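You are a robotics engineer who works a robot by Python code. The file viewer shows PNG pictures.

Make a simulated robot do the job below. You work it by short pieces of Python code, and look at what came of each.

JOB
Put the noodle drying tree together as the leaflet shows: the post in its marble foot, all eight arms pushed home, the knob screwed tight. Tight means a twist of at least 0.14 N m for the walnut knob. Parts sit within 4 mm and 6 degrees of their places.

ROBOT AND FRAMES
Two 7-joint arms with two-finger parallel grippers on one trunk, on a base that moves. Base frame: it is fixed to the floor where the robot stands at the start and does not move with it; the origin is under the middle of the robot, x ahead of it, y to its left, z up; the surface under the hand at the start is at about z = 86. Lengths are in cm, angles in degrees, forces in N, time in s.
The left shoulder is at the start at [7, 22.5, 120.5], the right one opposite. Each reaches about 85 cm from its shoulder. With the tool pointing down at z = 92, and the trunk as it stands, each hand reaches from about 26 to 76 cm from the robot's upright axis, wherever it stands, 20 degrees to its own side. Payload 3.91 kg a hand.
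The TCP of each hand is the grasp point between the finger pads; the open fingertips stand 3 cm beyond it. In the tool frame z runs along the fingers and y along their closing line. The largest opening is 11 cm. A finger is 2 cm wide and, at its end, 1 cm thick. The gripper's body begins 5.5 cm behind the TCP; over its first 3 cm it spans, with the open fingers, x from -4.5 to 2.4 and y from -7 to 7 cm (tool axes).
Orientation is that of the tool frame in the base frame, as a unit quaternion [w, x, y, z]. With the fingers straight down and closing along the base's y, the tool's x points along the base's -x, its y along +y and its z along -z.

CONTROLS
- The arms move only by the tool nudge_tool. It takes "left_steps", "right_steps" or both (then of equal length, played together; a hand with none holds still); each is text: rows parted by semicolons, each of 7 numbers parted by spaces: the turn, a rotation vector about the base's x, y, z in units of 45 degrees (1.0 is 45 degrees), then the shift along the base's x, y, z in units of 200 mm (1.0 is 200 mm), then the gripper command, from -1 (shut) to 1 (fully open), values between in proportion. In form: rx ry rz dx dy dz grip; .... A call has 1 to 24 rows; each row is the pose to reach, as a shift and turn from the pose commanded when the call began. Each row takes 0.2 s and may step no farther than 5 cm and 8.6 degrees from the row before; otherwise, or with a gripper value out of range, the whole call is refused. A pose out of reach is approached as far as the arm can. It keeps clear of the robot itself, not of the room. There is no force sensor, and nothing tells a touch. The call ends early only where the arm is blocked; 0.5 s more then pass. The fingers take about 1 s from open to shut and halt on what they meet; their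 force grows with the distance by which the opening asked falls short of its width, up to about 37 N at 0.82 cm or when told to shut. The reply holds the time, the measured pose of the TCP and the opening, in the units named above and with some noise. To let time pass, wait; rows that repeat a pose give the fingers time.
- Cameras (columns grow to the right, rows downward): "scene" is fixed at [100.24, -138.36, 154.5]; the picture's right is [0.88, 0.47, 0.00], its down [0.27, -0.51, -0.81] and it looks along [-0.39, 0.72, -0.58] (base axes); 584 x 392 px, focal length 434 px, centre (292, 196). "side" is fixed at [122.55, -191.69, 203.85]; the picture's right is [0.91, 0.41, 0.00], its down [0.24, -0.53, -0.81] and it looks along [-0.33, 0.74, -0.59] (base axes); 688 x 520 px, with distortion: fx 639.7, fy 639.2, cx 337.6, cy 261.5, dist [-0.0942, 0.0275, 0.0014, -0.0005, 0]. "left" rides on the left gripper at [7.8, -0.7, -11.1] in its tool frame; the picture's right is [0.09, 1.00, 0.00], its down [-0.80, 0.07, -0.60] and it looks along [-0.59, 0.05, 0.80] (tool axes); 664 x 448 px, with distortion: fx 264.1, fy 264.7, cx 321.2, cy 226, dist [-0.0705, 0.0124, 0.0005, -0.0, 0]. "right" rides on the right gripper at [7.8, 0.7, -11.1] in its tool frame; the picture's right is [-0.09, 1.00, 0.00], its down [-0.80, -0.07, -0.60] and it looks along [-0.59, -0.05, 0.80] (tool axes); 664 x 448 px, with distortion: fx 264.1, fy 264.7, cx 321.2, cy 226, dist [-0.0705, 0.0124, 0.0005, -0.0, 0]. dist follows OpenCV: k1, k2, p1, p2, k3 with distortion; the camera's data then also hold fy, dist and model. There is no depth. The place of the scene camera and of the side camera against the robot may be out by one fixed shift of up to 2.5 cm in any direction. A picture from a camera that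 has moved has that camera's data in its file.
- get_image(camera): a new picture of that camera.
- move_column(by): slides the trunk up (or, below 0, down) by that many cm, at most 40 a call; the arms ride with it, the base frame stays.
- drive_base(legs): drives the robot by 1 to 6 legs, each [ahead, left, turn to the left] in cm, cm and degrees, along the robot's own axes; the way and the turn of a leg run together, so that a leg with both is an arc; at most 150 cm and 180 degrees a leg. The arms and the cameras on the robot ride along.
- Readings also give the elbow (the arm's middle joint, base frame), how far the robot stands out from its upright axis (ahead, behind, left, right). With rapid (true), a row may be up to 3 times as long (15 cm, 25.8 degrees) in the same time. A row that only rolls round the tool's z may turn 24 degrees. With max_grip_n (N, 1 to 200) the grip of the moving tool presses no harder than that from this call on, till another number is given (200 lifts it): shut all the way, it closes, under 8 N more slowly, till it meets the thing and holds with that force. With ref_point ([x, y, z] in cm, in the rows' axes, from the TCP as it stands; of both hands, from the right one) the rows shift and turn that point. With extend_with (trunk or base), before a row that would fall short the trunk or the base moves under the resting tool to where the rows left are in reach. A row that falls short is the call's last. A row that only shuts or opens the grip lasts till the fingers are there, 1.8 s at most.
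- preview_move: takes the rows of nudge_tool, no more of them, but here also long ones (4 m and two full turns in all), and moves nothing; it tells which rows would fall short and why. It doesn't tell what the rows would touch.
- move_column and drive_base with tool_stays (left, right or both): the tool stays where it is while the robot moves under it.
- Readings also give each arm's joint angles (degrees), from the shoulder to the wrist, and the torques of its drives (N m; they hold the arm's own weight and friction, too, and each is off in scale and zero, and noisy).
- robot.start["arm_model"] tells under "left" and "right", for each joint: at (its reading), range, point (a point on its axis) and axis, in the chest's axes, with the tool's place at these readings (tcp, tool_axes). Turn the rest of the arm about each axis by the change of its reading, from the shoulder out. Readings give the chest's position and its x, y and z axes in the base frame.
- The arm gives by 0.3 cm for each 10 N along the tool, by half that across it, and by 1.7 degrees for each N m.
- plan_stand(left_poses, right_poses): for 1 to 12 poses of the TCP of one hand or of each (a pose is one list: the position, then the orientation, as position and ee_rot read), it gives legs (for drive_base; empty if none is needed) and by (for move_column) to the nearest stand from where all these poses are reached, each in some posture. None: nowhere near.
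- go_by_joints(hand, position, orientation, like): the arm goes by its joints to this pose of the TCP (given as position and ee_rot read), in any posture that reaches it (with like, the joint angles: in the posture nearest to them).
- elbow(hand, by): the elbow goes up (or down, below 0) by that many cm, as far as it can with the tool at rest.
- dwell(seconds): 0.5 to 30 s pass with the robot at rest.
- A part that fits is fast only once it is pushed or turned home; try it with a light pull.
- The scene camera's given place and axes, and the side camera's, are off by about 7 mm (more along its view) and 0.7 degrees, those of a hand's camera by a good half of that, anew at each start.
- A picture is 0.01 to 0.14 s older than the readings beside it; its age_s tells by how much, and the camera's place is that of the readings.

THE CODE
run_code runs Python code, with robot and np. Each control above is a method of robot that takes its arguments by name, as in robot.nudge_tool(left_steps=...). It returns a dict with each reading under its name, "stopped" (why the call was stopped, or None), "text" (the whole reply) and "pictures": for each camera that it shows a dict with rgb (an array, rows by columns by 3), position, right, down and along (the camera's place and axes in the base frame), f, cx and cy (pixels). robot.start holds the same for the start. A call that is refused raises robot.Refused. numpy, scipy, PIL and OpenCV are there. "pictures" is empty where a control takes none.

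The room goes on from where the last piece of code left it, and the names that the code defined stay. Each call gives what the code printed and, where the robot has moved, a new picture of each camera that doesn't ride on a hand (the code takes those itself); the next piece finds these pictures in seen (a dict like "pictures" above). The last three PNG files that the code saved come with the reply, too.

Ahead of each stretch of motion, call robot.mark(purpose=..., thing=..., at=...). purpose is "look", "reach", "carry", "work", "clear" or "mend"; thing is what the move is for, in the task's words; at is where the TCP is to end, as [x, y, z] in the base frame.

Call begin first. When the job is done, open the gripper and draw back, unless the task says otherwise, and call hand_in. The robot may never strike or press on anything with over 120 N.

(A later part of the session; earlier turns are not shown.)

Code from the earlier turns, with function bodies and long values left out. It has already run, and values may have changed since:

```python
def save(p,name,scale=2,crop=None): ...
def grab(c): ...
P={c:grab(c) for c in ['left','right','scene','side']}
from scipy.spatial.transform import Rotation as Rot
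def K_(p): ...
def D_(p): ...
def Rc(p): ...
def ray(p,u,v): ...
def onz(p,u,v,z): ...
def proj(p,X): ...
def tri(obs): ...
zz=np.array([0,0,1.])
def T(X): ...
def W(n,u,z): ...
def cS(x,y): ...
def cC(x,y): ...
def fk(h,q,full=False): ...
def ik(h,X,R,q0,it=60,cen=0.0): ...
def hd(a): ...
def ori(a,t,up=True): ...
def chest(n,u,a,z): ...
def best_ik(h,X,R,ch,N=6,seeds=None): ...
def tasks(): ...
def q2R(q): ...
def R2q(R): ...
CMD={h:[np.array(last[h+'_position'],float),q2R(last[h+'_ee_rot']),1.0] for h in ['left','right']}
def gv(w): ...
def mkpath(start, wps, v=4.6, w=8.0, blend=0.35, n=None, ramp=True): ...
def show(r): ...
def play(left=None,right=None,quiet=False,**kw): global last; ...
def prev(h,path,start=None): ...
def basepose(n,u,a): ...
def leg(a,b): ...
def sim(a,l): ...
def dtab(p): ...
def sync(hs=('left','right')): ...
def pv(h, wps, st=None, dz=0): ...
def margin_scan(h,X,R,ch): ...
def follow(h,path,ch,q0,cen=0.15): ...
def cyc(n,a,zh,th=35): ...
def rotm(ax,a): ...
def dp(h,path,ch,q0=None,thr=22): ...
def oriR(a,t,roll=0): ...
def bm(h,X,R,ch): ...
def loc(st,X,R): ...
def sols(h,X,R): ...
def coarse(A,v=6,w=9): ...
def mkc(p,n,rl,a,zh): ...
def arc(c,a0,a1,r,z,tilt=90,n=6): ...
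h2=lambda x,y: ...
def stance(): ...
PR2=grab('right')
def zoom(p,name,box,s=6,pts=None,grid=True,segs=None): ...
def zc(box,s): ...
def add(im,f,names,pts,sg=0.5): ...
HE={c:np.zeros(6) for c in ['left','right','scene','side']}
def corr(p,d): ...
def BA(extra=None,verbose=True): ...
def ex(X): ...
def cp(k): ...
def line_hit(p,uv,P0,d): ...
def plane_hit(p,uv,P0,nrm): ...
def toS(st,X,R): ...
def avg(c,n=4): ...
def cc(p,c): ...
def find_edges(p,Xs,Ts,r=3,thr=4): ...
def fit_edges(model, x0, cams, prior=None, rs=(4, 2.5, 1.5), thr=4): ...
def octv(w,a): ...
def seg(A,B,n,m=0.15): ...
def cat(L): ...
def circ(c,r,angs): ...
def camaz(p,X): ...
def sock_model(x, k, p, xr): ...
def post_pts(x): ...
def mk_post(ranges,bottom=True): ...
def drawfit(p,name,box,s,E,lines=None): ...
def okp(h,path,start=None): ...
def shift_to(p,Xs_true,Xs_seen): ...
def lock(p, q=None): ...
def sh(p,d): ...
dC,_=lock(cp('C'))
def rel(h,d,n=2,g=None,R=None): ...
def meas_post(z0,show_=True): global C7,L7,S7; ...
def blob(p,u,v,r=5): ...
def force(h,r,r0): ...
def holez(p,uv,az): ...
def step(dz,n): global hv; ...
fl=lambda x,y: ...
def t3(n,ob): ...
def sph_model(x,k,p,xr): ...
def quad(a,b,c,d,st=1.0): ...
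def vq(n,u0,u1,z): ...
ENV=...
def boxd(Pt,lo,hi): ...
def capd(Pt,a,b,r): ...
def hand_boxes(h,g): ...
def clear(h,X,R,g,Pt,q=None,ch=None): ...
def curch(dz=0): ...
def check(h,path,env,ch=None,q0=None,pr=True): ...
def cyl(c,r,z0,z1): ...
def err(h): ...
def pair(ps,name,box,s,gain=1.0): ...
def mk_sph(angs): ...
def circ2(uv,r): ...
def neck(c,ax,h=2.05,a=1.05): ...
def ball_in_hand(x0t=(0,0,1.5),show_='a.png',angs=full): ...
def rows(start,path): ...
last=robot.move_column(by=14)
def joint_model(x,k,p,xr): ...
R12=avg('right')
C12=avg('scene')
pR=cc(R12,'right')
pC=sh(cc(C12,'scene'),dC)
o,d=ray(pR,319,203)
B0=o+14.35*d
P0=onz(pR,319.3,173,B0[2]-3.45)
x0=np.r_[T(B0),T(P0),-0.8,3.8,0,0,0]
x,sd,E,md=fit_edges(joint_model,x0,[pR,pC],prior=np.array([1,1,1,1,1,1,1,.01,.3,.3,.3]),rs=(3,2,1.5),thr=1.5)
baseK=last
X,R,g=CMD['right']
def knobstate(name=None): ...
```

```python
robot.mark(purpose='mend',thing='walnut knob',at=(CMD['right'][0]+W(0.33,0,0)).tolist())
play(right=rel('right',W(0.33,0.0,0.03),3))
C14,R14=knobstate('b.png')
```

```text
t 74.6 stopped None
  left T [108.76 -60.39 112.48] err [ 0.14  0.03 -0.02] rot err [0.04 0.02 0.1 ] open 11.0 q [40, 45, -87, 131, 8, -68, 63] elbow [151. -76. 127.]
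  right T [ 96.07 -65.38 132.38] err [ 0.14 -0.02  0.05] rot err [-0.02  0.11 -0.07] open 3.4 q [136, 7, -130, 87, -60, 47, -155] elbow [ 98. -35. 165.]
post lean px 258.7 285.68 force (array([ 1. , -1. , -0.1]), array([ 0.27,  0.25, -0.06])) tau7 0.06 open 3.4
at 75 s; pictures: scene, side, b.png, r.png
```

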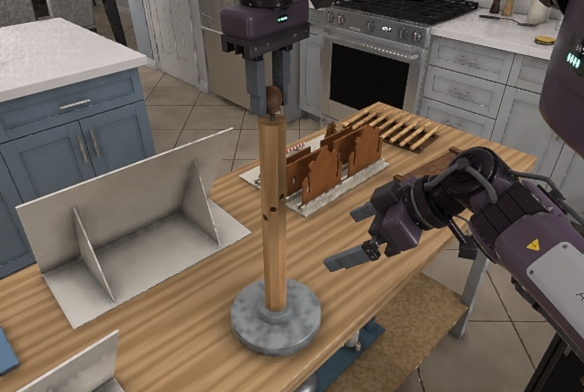

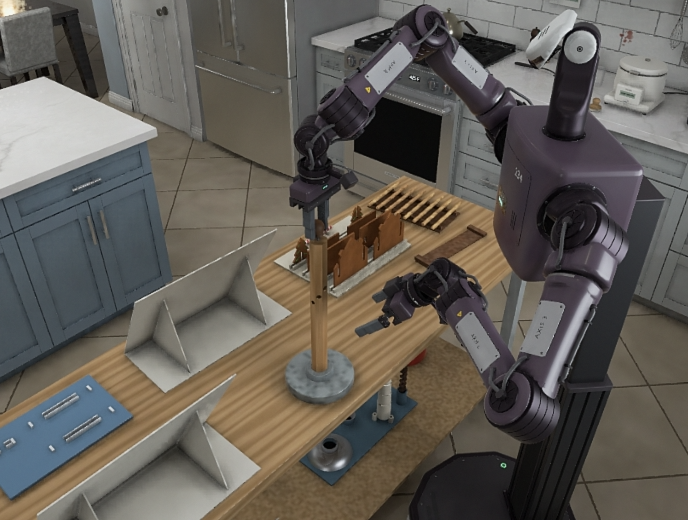

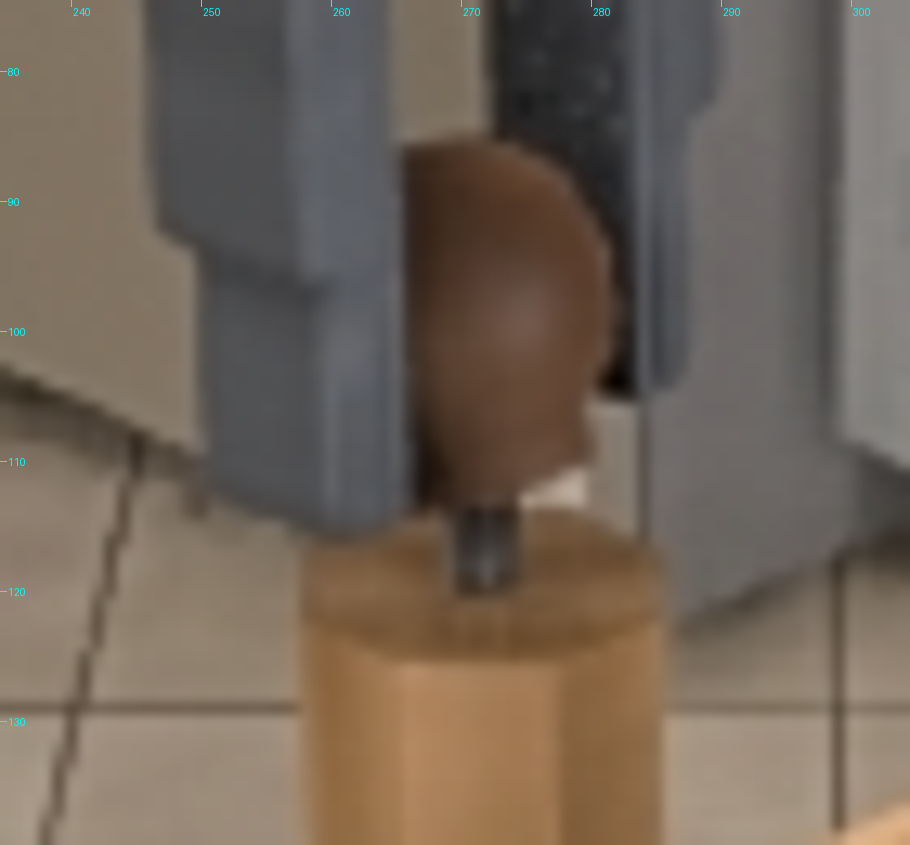

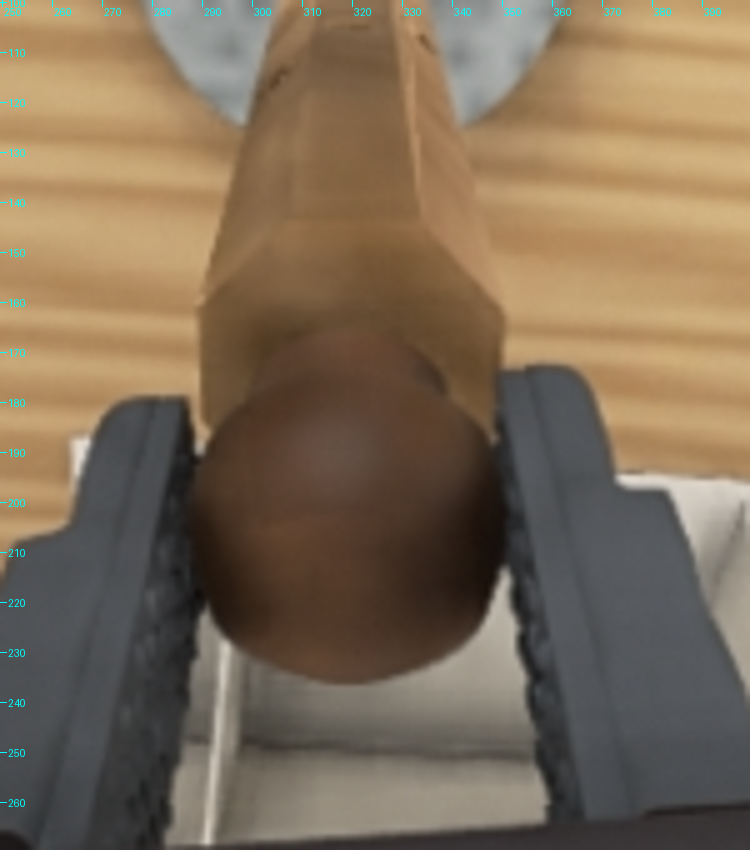

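```python
Pax=W(96.1,-65.3,0);azL=89.2
XL=Pax+1.0*hd(azL)+118.5*zz;RL=ori(azL+180,90,False)
pl=mkpath(CMD['left'],[(XL+8*hd(azL)-0.5*zz,RL,1),(XL,RL,1)],v=3.5,blend=0.6)
ENV['post']=cyl(Pax,2.0,90,129);check('left',pl,ENV,q0=np.array(last['left_joint angles']))
if okp('left',pl):
    robot.mark(purpose='reach',thing='post',at=XL.tolist())
    play(left=pl);L15=avg('left');save(L15,'l.png')
```

```text
left margin 13 {'leaf1': (25.4, 10, 1), 'leaf2': (21.6, 10, 3), 'ginger': (33.8, 10, 1), 'post': (3.5, 9, 1)} [[22, 42, -74, 131, 22, -65, 38], [59, 40, -108, 107, 41, -14, 56]]
t 77.9 stopped None
  left T [ 97.45 -65.24 118.58] err [0.35 0.05 0.08] rot err [ 0.13 -0.31  0.25] open 11.0 q [54, 41, -102, 108, 38, -13, 53] elbow [146. -79. 130.]
  right T [ 96.08 -65.36 132.38] err [ 0.15 -0.    0.05] rot err [-0.02  0.11 -0.07] open 3.4 q [136, 7, -130, 87, -60, 47, -155] elbow [ 98. -35. 165.]
at 78 s; pictures: scene, side, l.png
```

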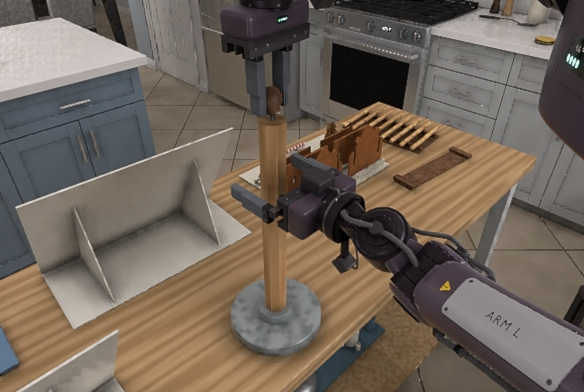

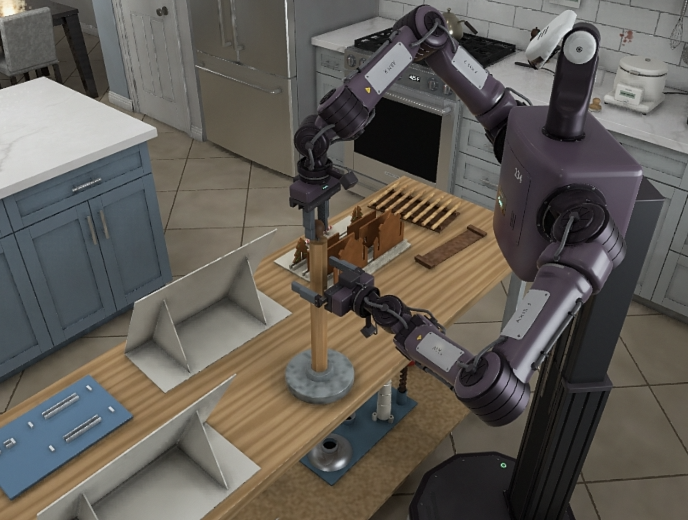

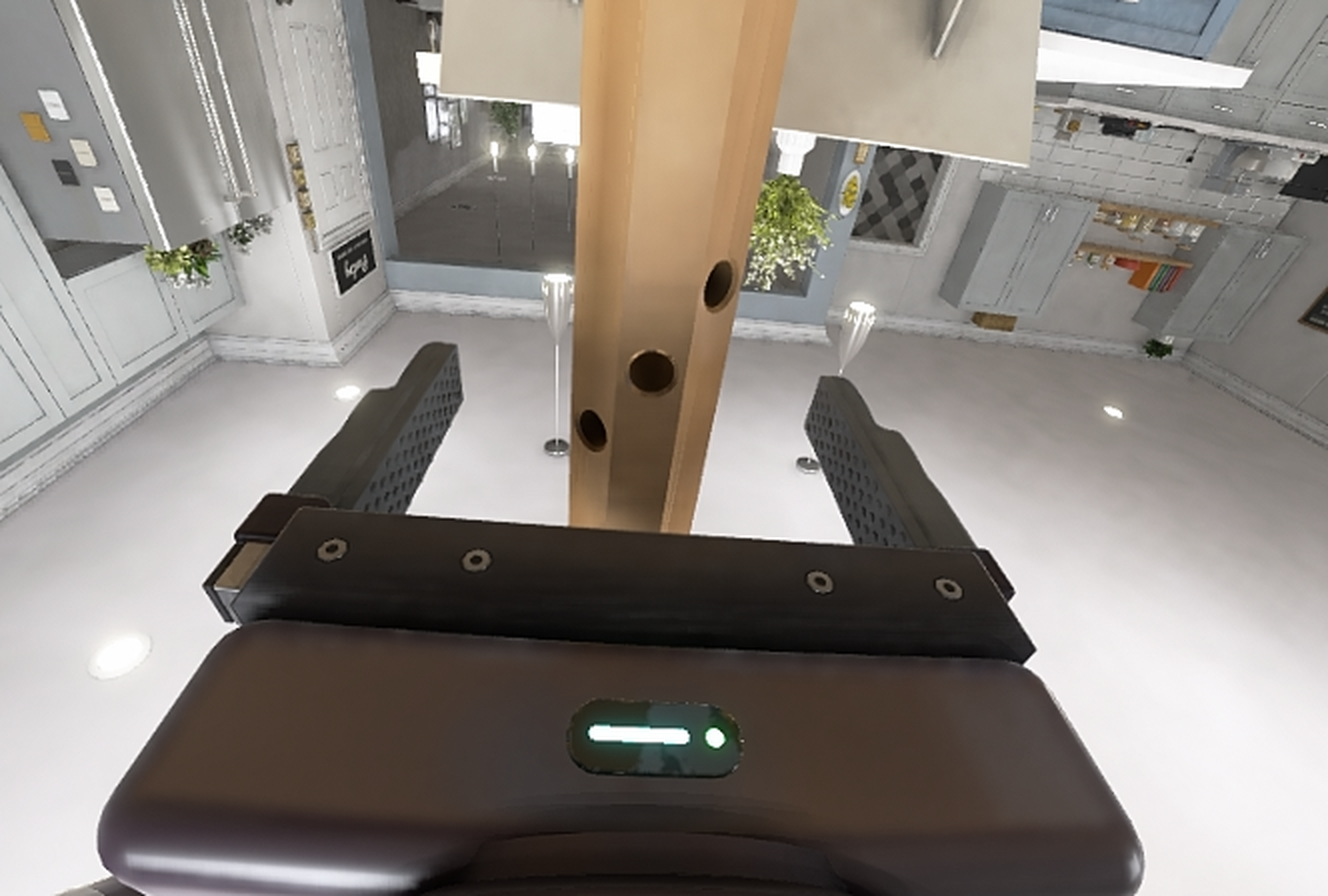

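```python
CT={}
for h,sy in (('right',1),('left',-1)):
    R0_=q2R(robot.start[h+'_ee_rot']);p=P[h];CT[h]=(R0_.T@(p['position']-robot.start[h+'_position']),R0_.T@Rc(p));print(h,np.round(CT[h][0],3).tolist(),np.round(CT[h][1],4).tolist())
def tcam(h,p,X=None,R=None):
    # camera of hand h in the tool frame (or for a tool pose X,R)
    X=np.zeros(3) if X is None else X;R=np.eye(3) if R is None else R
    q=dict(p);q['position']=X+R@CT[h][0];q['right'],q['down'],q['along']=(R@CT[h][1]).T;return corr(q,HE[h])
pt=tcam('left',L15)
print('left finger corners',[onz(pt,*h2(*c),3.0) for c in [(463,398),(806,425),(458,345),(820,378)]])
pt2=tcam('right',PR2);print('right finger corners',[onz(pt2,*h2(*c),3.0) for c in [(463,427),(827,397),(446,372),(833,340)]])
def post_in_left(Lp,z0=1.0):
    pt=tcam('left',Lp)
    def m(x,k,p,xr):
        L=[]
        for s in (-1,1): L.append(seg(np.array([-1.2,x[0]+s*1.9-1.2*x[2],x[1]-0.787]),np.array([7.5,x[0]+s*1.9+7.5*x[2],x[1]-0.787]),24,0))
        return cat(L)
    x,sd,E,md=fit_edges(m,[0.1,z0,0],[pt],rs=(8,4,1.5));return x,md,E
x,md,E=post_in_left(L15,1.2);print(np.round(x,3).tolist(),md);drawfit(L15,'a.png',(250,0,420,280),4,E)
```

```text
right [7.882, 0.695, -11.132] [[-0.0876, -0.8007, -0.5926], [0.9961, -0.0686, -0.0546], [0.0031, -0.5951, 0.8037]]
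left [7.944, -0.804, -10.984] [[0.0867, -0.8003, -0.5933], [0.9962, 0.0691, 0.0524], [-0.0009, -0.5956, 0.8033]]
left finger corners [array([-0.96, -5.68,  3.  ]), array([-0.98,  5.51,  3.  ]), array([ 0.89, -5.63,  3.  ]), array([0.79, 5.47, 3.  ])]
right finger corners [array([-1.08, -5.75,  3.  ]), array([-0.98,  5.65,  3.  ]), array([ 0.88, -5.69,  3.  ]), array([0.9 , 5.62, 3.  ])]
[-0.084, 1.219, 0.006] 0.1747860264509755
at 78 s; pictures: a.png
```

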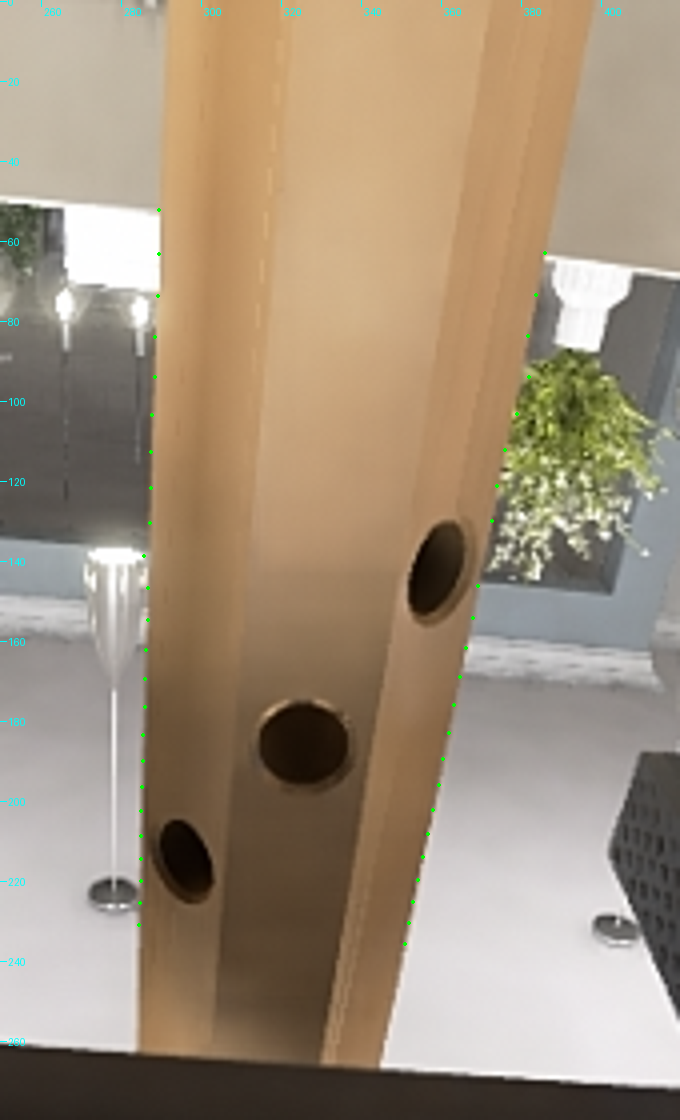

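```python
X,R,g=CMD['left'];play(left=[(X,R,-1)])
C16,R16=knobstate('b.png')
```

```text
t 79.3 stopped None
  left T [ 97.3  -65.17 118.52] err [0.2  0.11 0.02] rot err [ 0.04 -0.24  0.16] open 3.81 q [54, 41, -102, 108, 38, -13, 53] elbow [147. -78. 130.]
  right T [ 96.05 -65.37 132.38] err [ 0.12 -0.01  0.05] rot err [-0.02  0.11 -0.07] open 3.4 q [136, 7, -130, 87, -60, 47, -155] elbow [ 98. -35. 165.]
post lean px 259.12 284.76 force (array([ 0.9, -2.2,  1.2]), array([ 0.63,  0.25, -0.04])) tau7 0.04 open 3.4
at 79 s; pictures: scene, side, b.png, r.png
```

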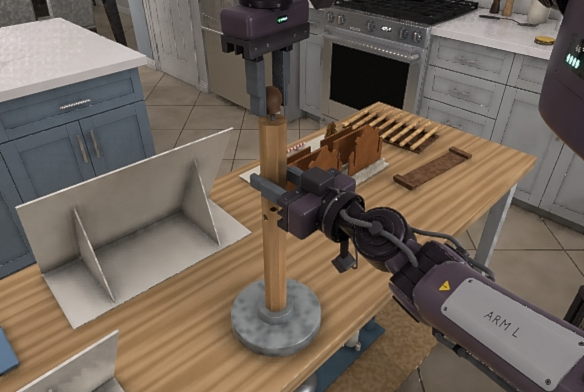

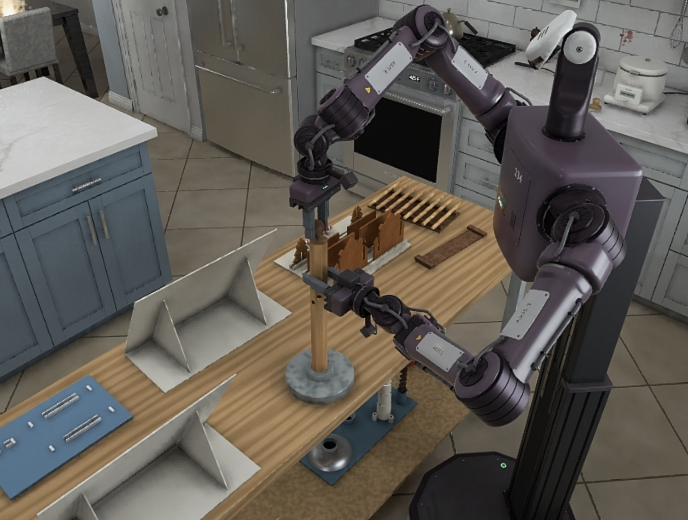

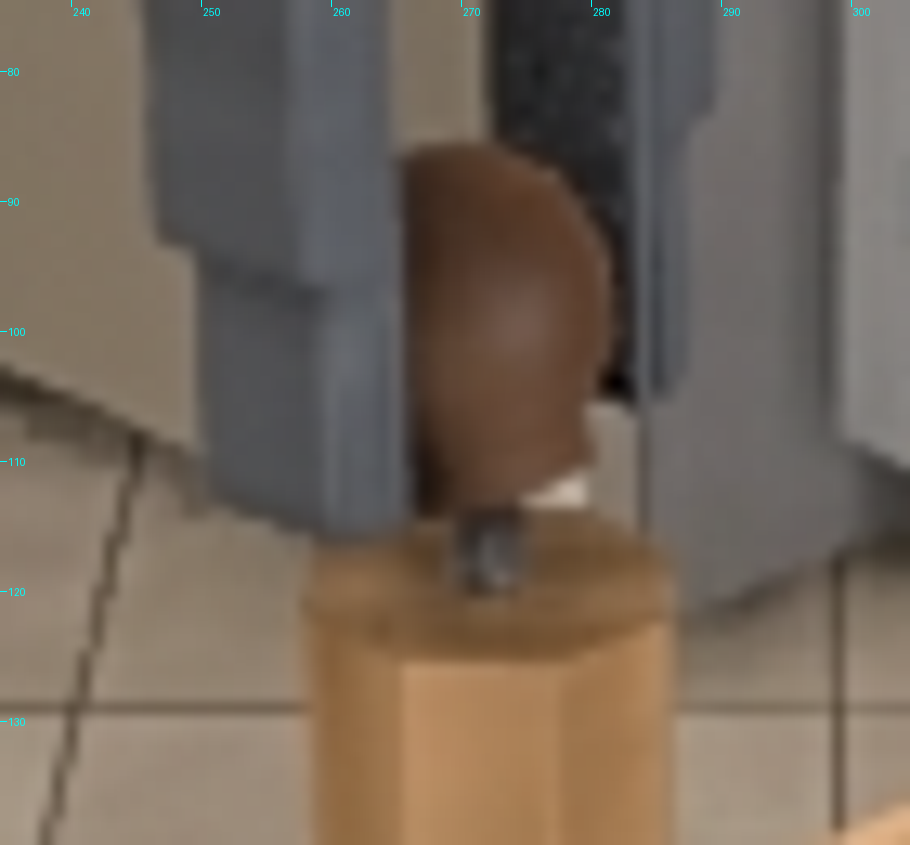

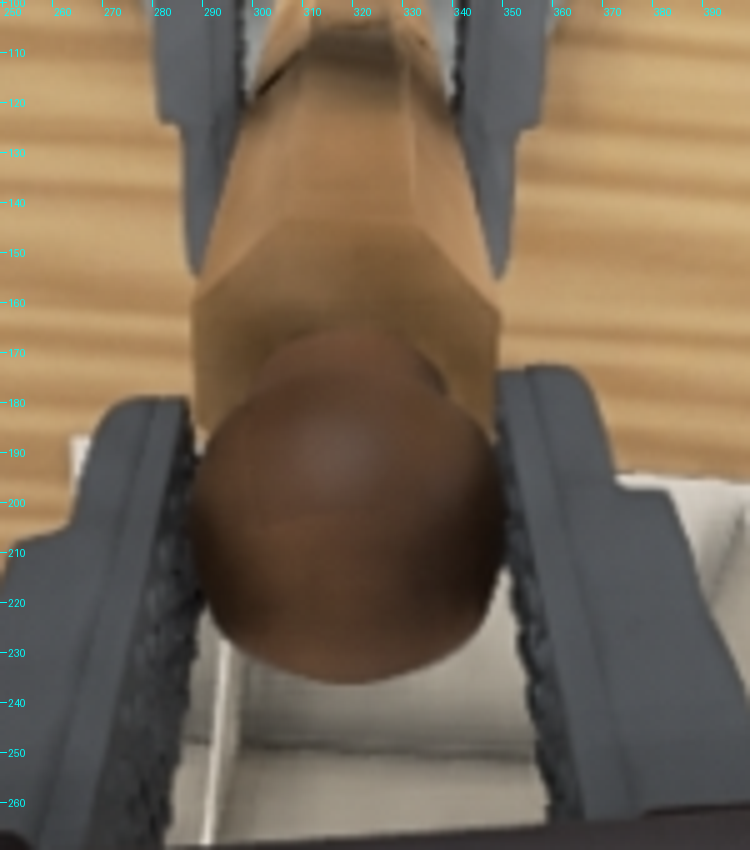

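```python
def stud_off(Rp,Cp,dz,cu,rv=(319,175),bv=(319,204)):
    pR=cc(Rp,'right');pC=sh(cc(Cp,'scene'),dC)
    o,d=ray(pR,*bv);B0=o+14.3*d;P0=onz(pR,*rv,B0[2]-dz)
    x0=np.r_[T(B0),T(P0),-0.8,3.78,0,0,0];x0[8:11]=T(plane_hit(pC,cu,P0,hd(131))-P0)
    x,sd,E,md=fit_edges(joint_model,x0,[pR,pC],prior=np.array([1,1,1,1,1,1,1,.01,.3,.3,.3]),rs=(3,2,1.5),thr=1.5)
    print(x,md,'stud - ball',x[3:6]-x[:3],'initial',T(P0-B0));drawfit(Rp,'a.png',(270,125,370,245),8,[E[0]]);drawfit(Cp,'b.png',(240,70,300,145),10,[E[1]]);return x
x=stud_off(R16,C16,2.9,(272,119.5),(318.5,175))
```

```text
[ 96.16 -65.27 131.49  96.27 -65.21 127.86   0.03   3.78   0.2   -0.2
  -0.15] 0.14282616786813174 stud - ball [ 0.11  0.06 -3.62] initial [ 0.33  0.06 -2.9 ]
at 79 s; pictures: a.png, b.png
```

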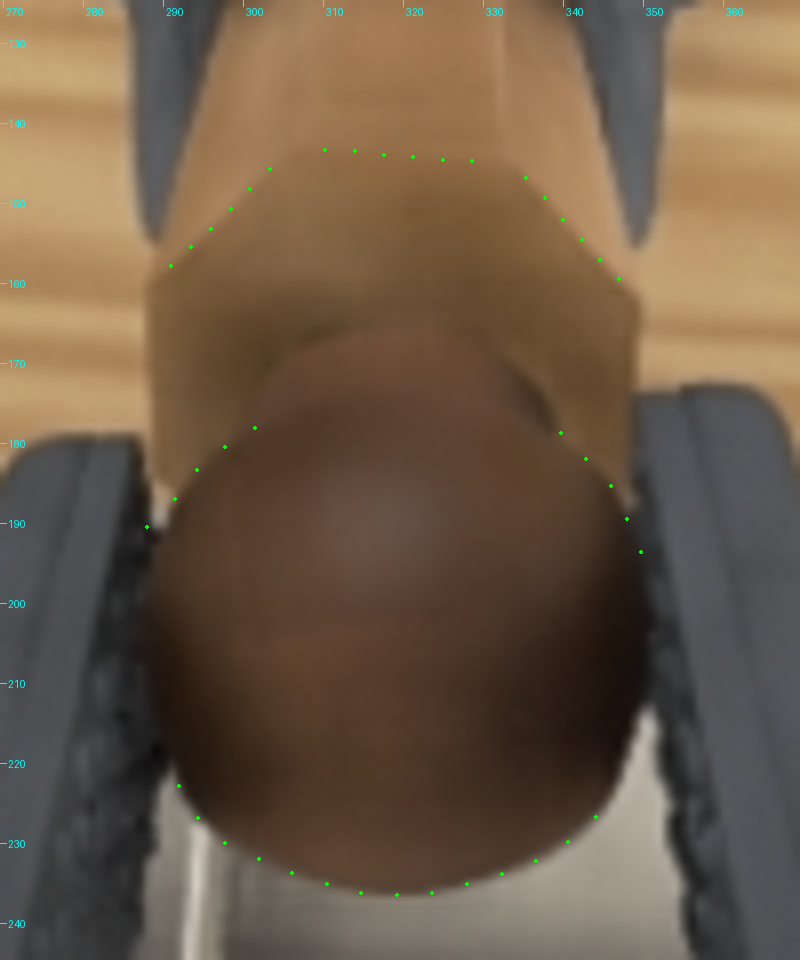

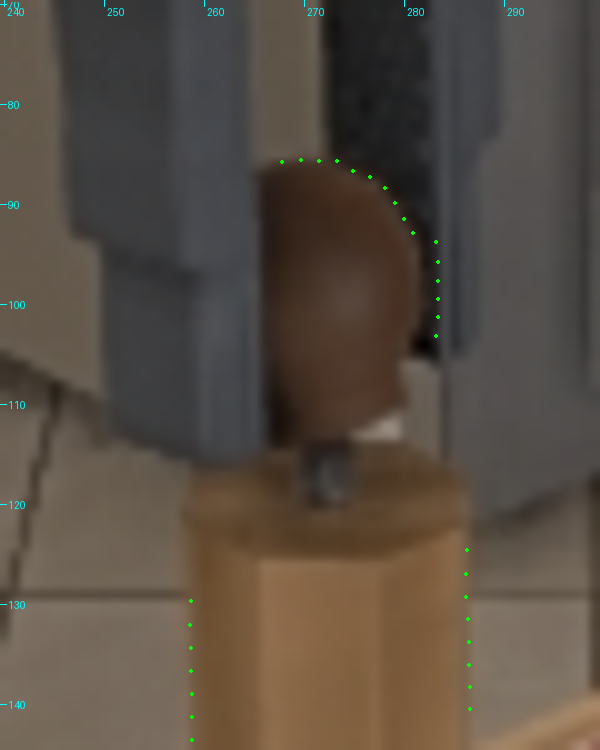

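```python
def lean(h,dn,du,n=4):
    X,R,g=CMD[h];piv=W(95.8,-65.4,88);out=[]
    for i in range(1,n+1):
        Q=Rot.from_rotvec(np.cross(zz,W(dn,du,0))/41*i/n).as_matrix();out.append((piv+Q@(X-piv),Q@R,g))
    return out
robot.mark(purpose='mend',thing='walnut knob',at=CMD['right'][0].tolist())
play(left=lean('left',-0.52,-0.05),right=rel('right',[0,0,-0.08],4))
C17,R17=knobstate('b.png')
```

```text
t 80.4 stopped None
  left T [ 97.05 -65.23 118.64] err [0.34 0.09 0.13] rot err [-0.01 -0.17  0.08] open 3.8 q [55, 40, -103, 108, 37, -14, 54] elbow [146. -79. 130.]
  right T [ 95.94 -65.24 132.43] err [0.01 0.12 0.18] rot err [-0.05  0.22 -0.07] open 3.4 q [136, 7, -130, 87, -60, 47, -155] elbow [ 98. -35. 165.]
post lean px 258.32 285.1 force (array([ 3.5, -0.5,  0.1]), array([ 0.05,  0.25, -0.06])) tau7 0.06 open 3.4
at 80 s; pictures: scene, side, b.png, r.png
```

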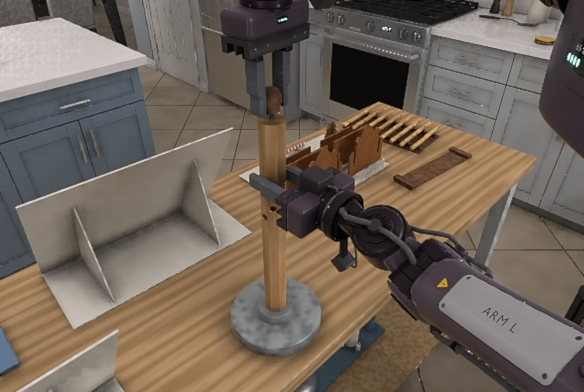

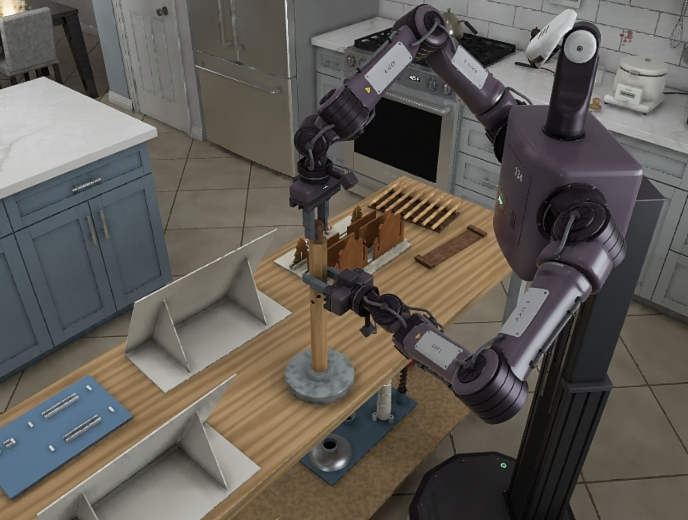

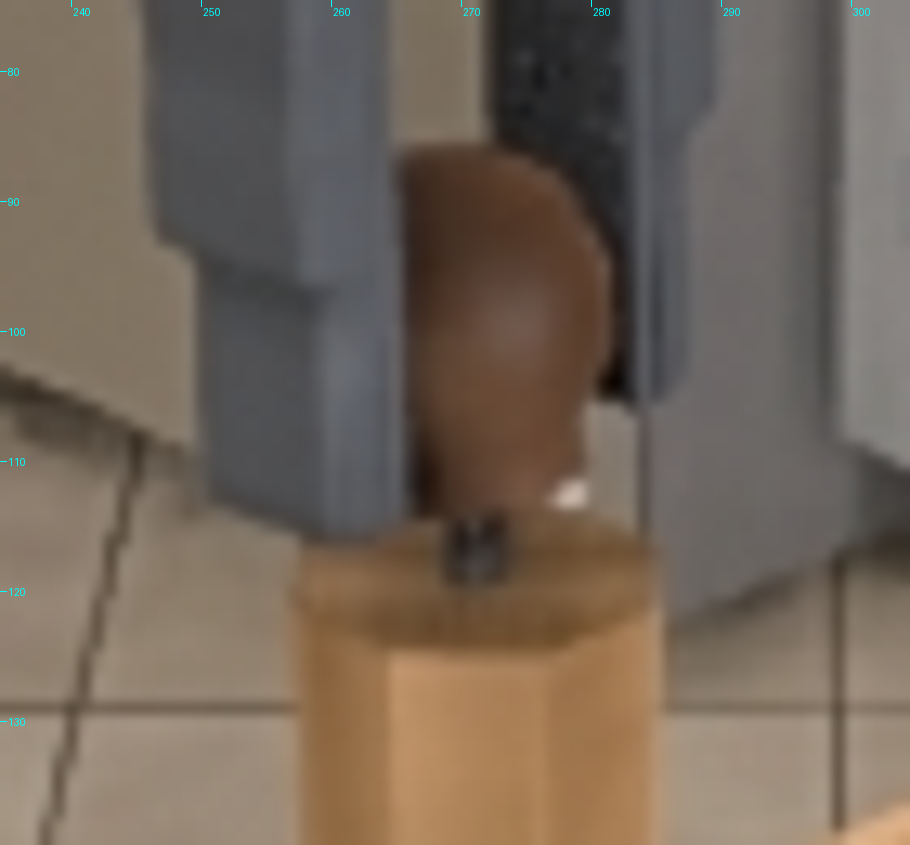

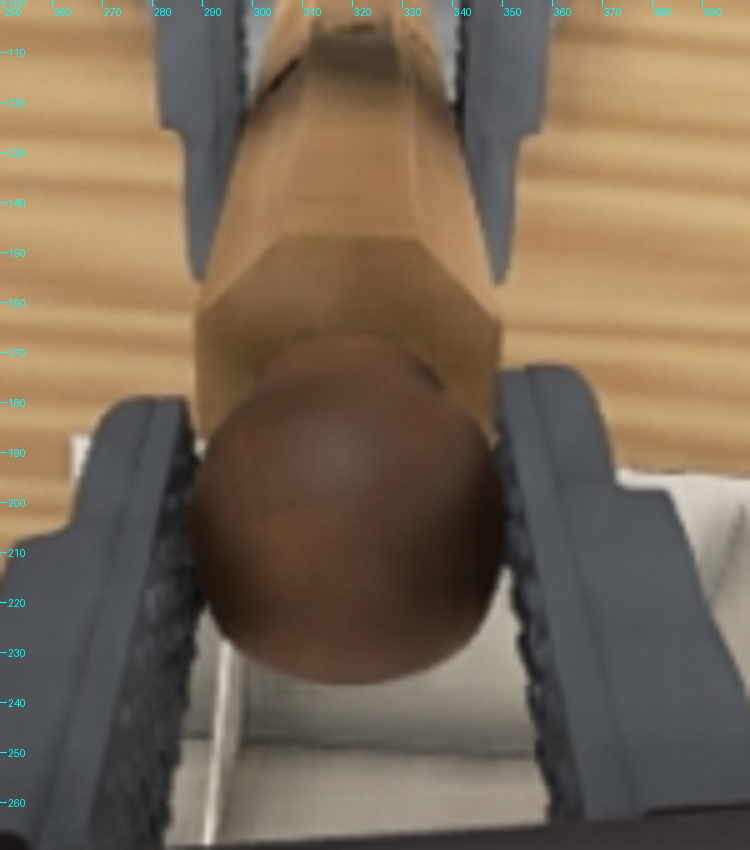

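```python
play(left=lean('left',-0.15,0,3),right=rel('right',W(0.25,0,-0.05),3))
C18,R18=knobstate('b.png')
```

```text
t 81.2 stopped None
  left T [ 96.97 -65.26 118.52] err [0.36 0.07 0.  ] rot err [ 0.1 -0.1 -0. ] open 3.8 q [55, 40, -103, 108, 37, -14, 54] elbow [146. -79. 130.]
  right T [ 96.21 -65.26 132.25] err [0.03 0.1  0.05] rot err [ 0.04  0.36 -0.07] open 3.4 q [136, 7, -130, 87, -60, 46, -155] elbow [ 98. -35. 165.]
post lean px 257.42 284.2 force (array([ 3. ,  0.9, -0.4]), array([-0.3 ,  0.06, -0.07])) tau7 0.07 open 3.4
at 81 s; pictures: scene, side, b.png, r.png
```

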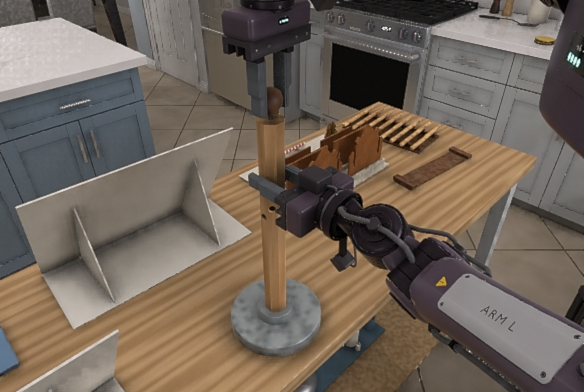

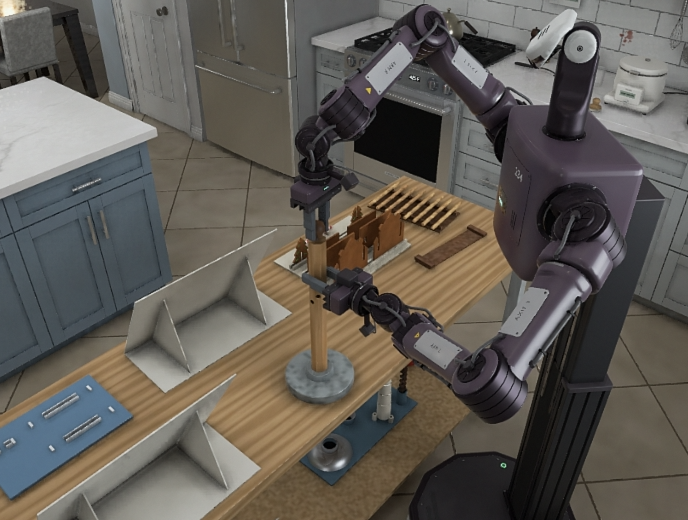

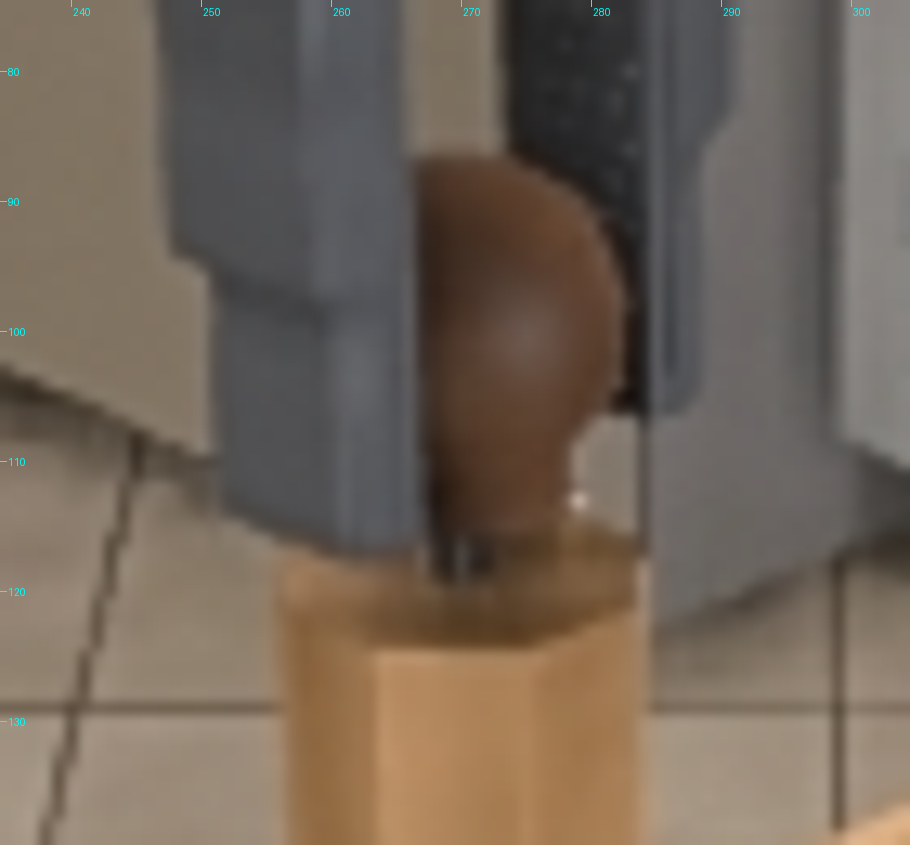

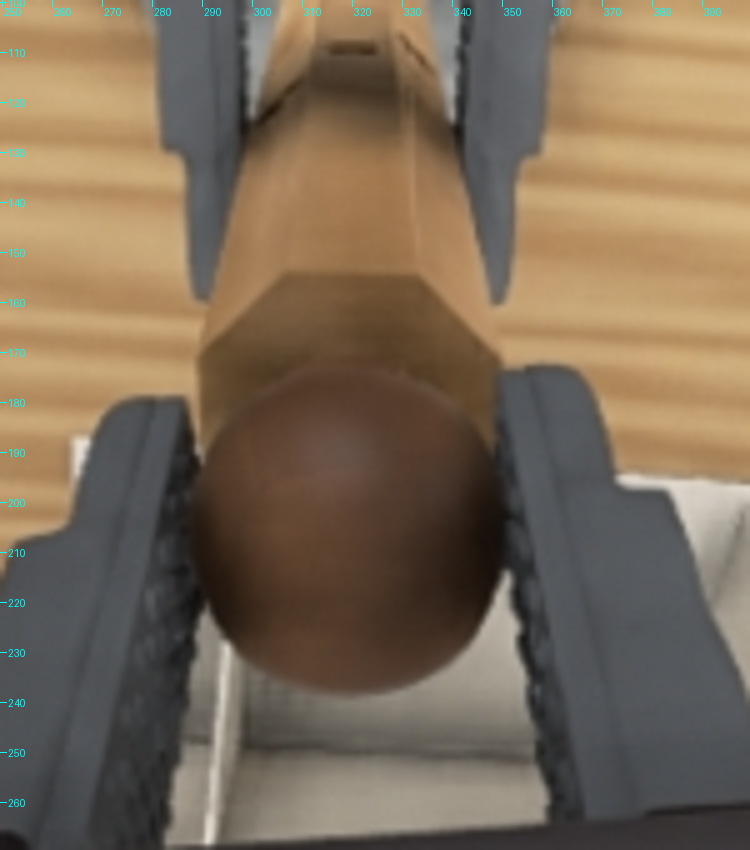

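```python
def roll(deg,dz=0,g=None,step=22.5,d0=None,first=0):
    X,R,g0=CMD['right'];n=int(np.ceil(abs(deg)/step));out=[];d0=np.zeros(3) if d0 is None else d0
    for i in range(1,n+1):
        out.append((X+d0*min(1,i/2)+zz*(dz*i/n+first*min(1,i/3)),R@Rot.from_euler('z',deg*i/n,degrees=True).as_matrix(),g0 if g is None else g))
    return out
robot.mark(purpose='work',thing='walnut knob',at=(CMD['right'][0]+[0,0,-0.8]).tolist())
try:
    play(right=roll(315,-0.2,d0=W(-0.08,0,0),first=-0.15))
except robot.Refused as e: print('refused',e)
C19,R19=knobstate('b.png')
```

```text
t 84.5 stopped None
  left T [ 96.98 -65.26 118.52] err [0.38 0.06 0.  ] rot err [ 0.01 -0.04 -0.1 ] open 3.8 q [55, 40, -103, 108, 37, -14, 54] elbow [146. -78. 130.]
  right T [ 96.12 -65.22 132.02] err [0.02 0.14 0.17] rot err [ 0.03  0.16 -0.46] open 3.4 q [128, 11, -119, 84, -74, 39, 154] elbow [ 95. -35. 162.]
post lean px 257.32 284.04 force (array([7.2, 0.9, 2.7]), array([-0.25,  0.77, -0.11])) tau7 0.11 open 3.4
at 84 s; pictures: scene, side, b.png, r.png
```

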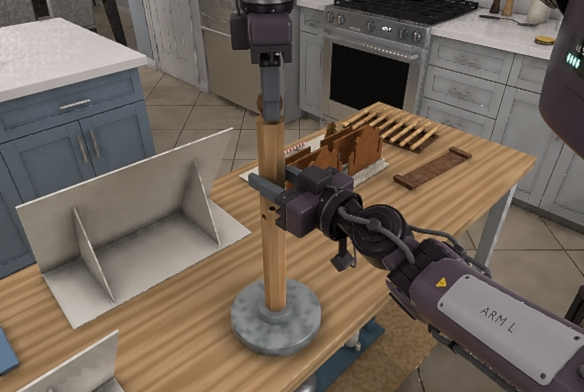

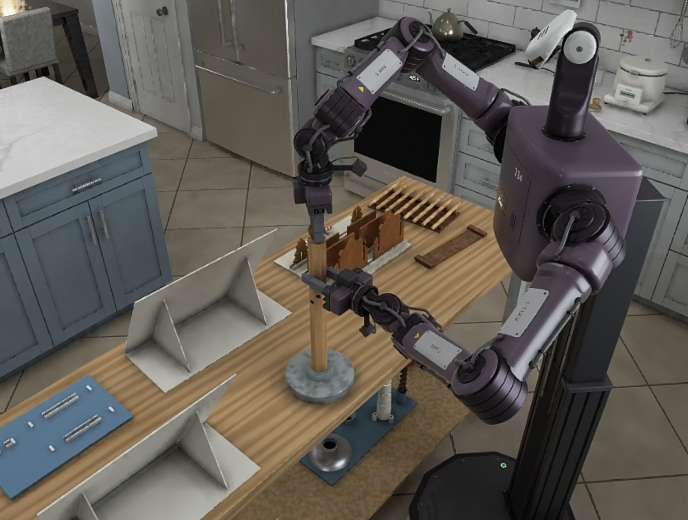

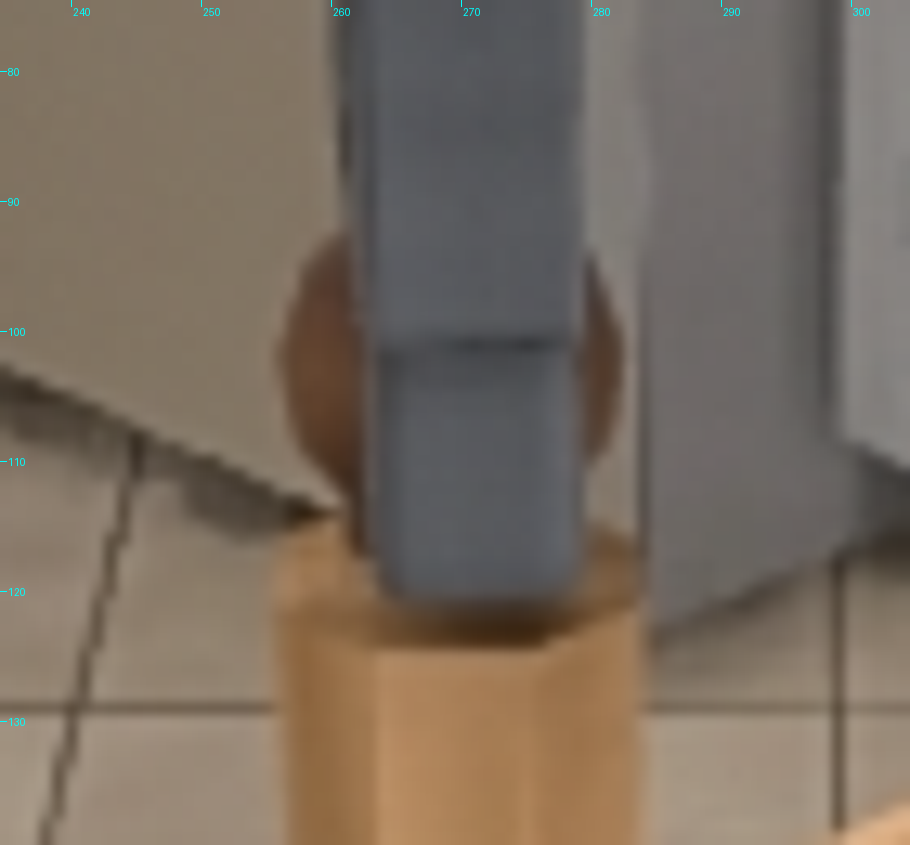

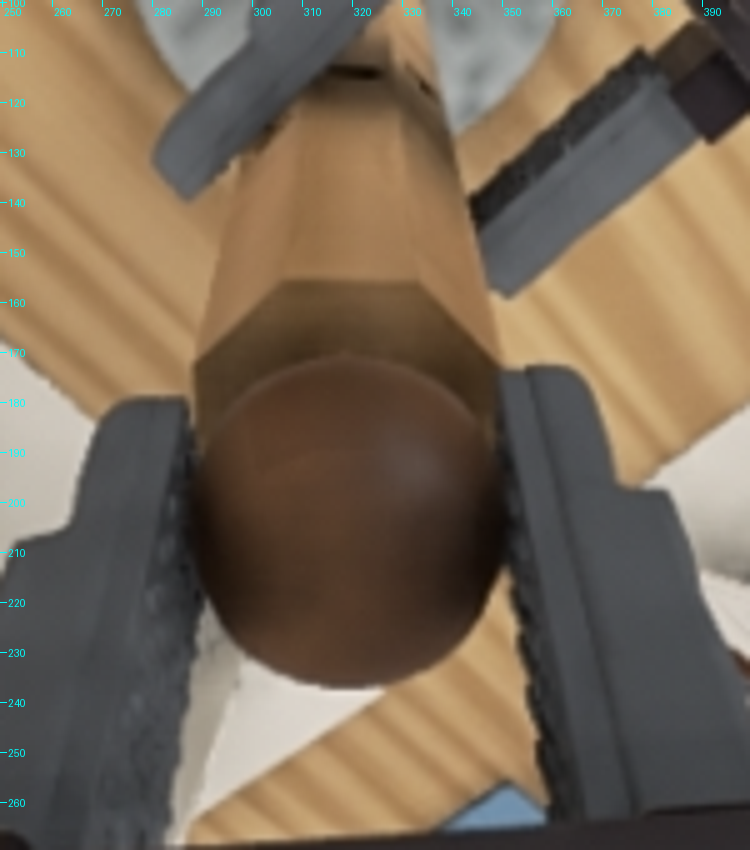

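```python
X,R,g=CMD['right']
play(right=[(X,R,gv(6))]+roll(-315,0.0,g=gv(6)))
C20,R20=knobstate('b.png');baseK2=last
```

```text
t 88.5 stopped None
  left T [ 96.75 -65.21 118.51] err [ 0.15  0.11 -0.01] rot err [-0.06 -0.13  0.16] open 3.8 q [55, 40, -103, 107, 37, -14, 54] elbow [146. -79. 130.]
  right T [ 96.22 -65.19 131.9 ] err [0.12 0.17 0.05] rot err [0.29 0.3  0.04] open 5.97 q [139, 4, -135, 89, -51, 50, -150] elbow [ 99. -35. 166.]
post lean px 256.9 283.69 force (array([-2.3, -4. ,  0. ]), array([ 1.07, -0.26, -0.09])) tau7 0.08 open 5.97
at 89 s; pictures: scene, side, b.png, r.png
```

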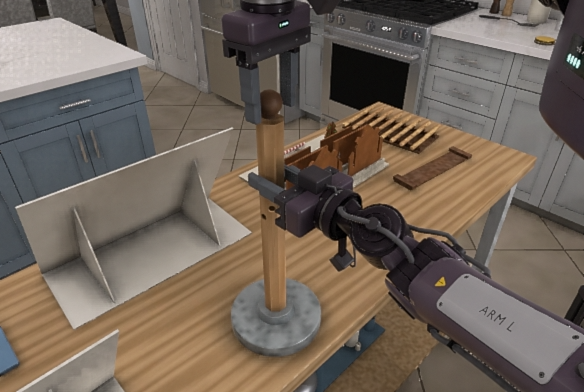

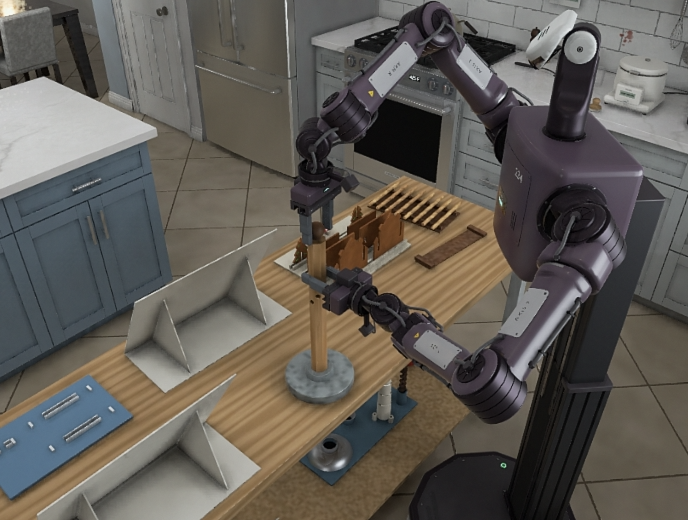

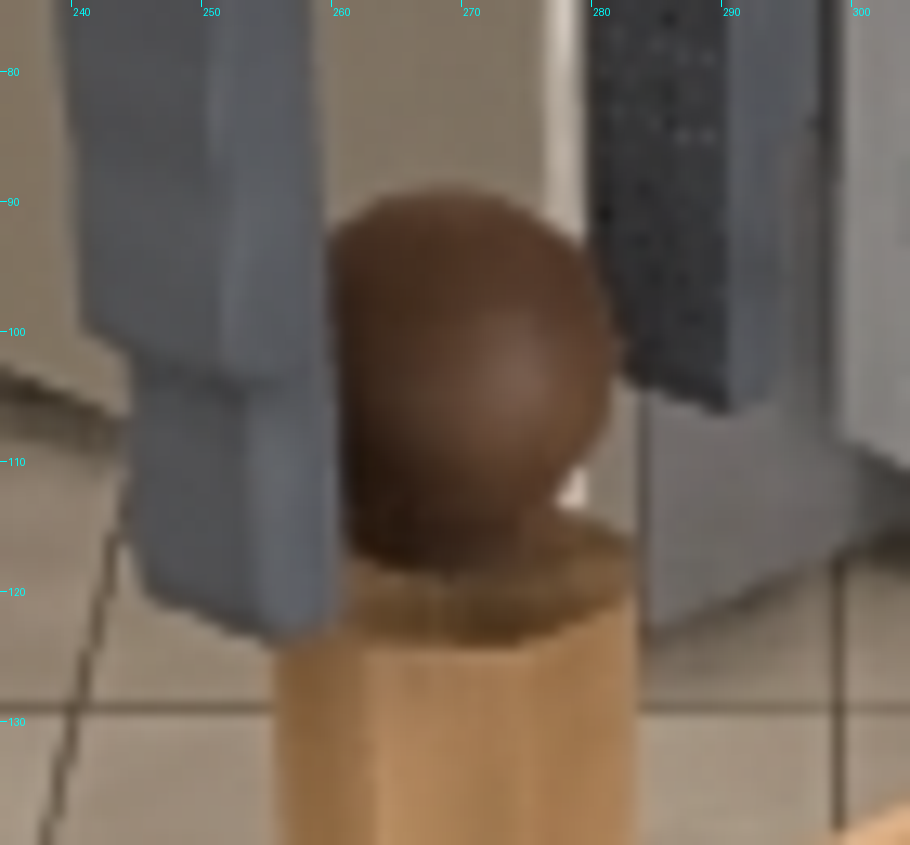

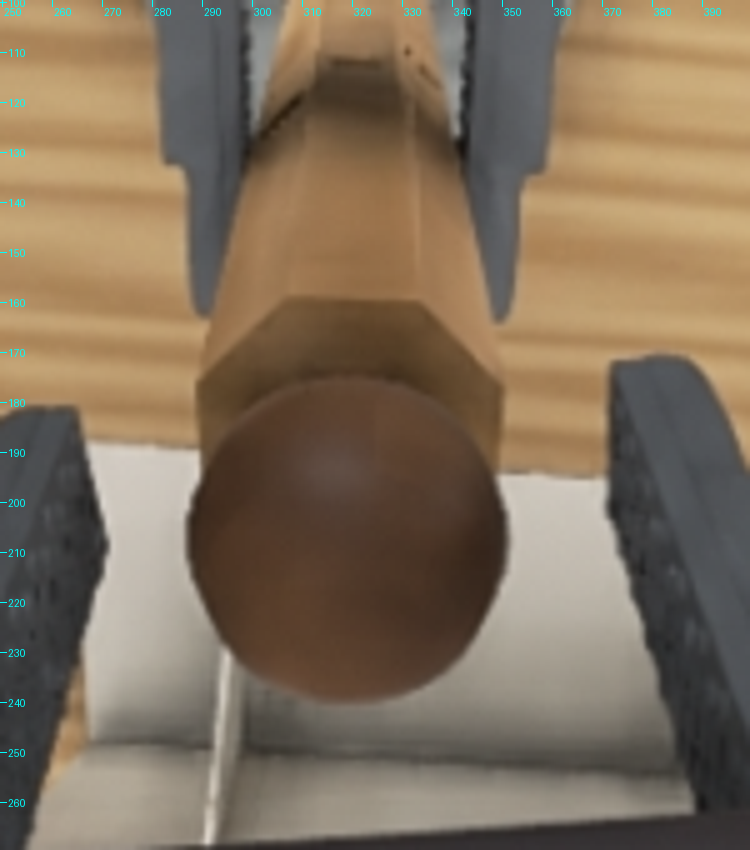

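```python
X,R,g=CMD['right'];X2=X+W(-0.18,0,0.15)
play(right=[(X2,R,g),(X2,R,-1)],max_grip_n=8,quiet=True);t0r=last;print(last['right_opening'],last['right_joint torques'])
play(right=roll(315,-0.15))
C21,R21=knobstate('b.png');print(last['right_joint torques'])
```

```text
3.46 [15.9, 3.27, 4.58, -5.42, -0.04, 0.06, 0.08]
t 94.5 stopped None
  left T [ 96.76 -65.31 118.39] err [ 0.16  0.01 -0.13] rot err [ 0.02 -0.12  0.08] open 3.8 q [56, 40, -103, 108, 37, -14, 54] elbow [146. -79. 130.]
  right T [ 95.92 -65.16 132.06] err [-0.    0.2   0.21] rot err [ 0.22  0.29 -0.21] open 3.46 q [129, 10, -120, 84, -73, 40, 153] elbow [ 95. -35. 162.]
post lean px 256.31 283.11 force (array([6.2, 2.9, 0. ]), array([-1.  ,  0.98, -0.09])) tau7 0.1 open 3.46
[16.66, 1.79, 6.88, -4.5, 0.36, 0.0, 0.1]
at 94 s; pictures: scene, side, b.png, r.png
```

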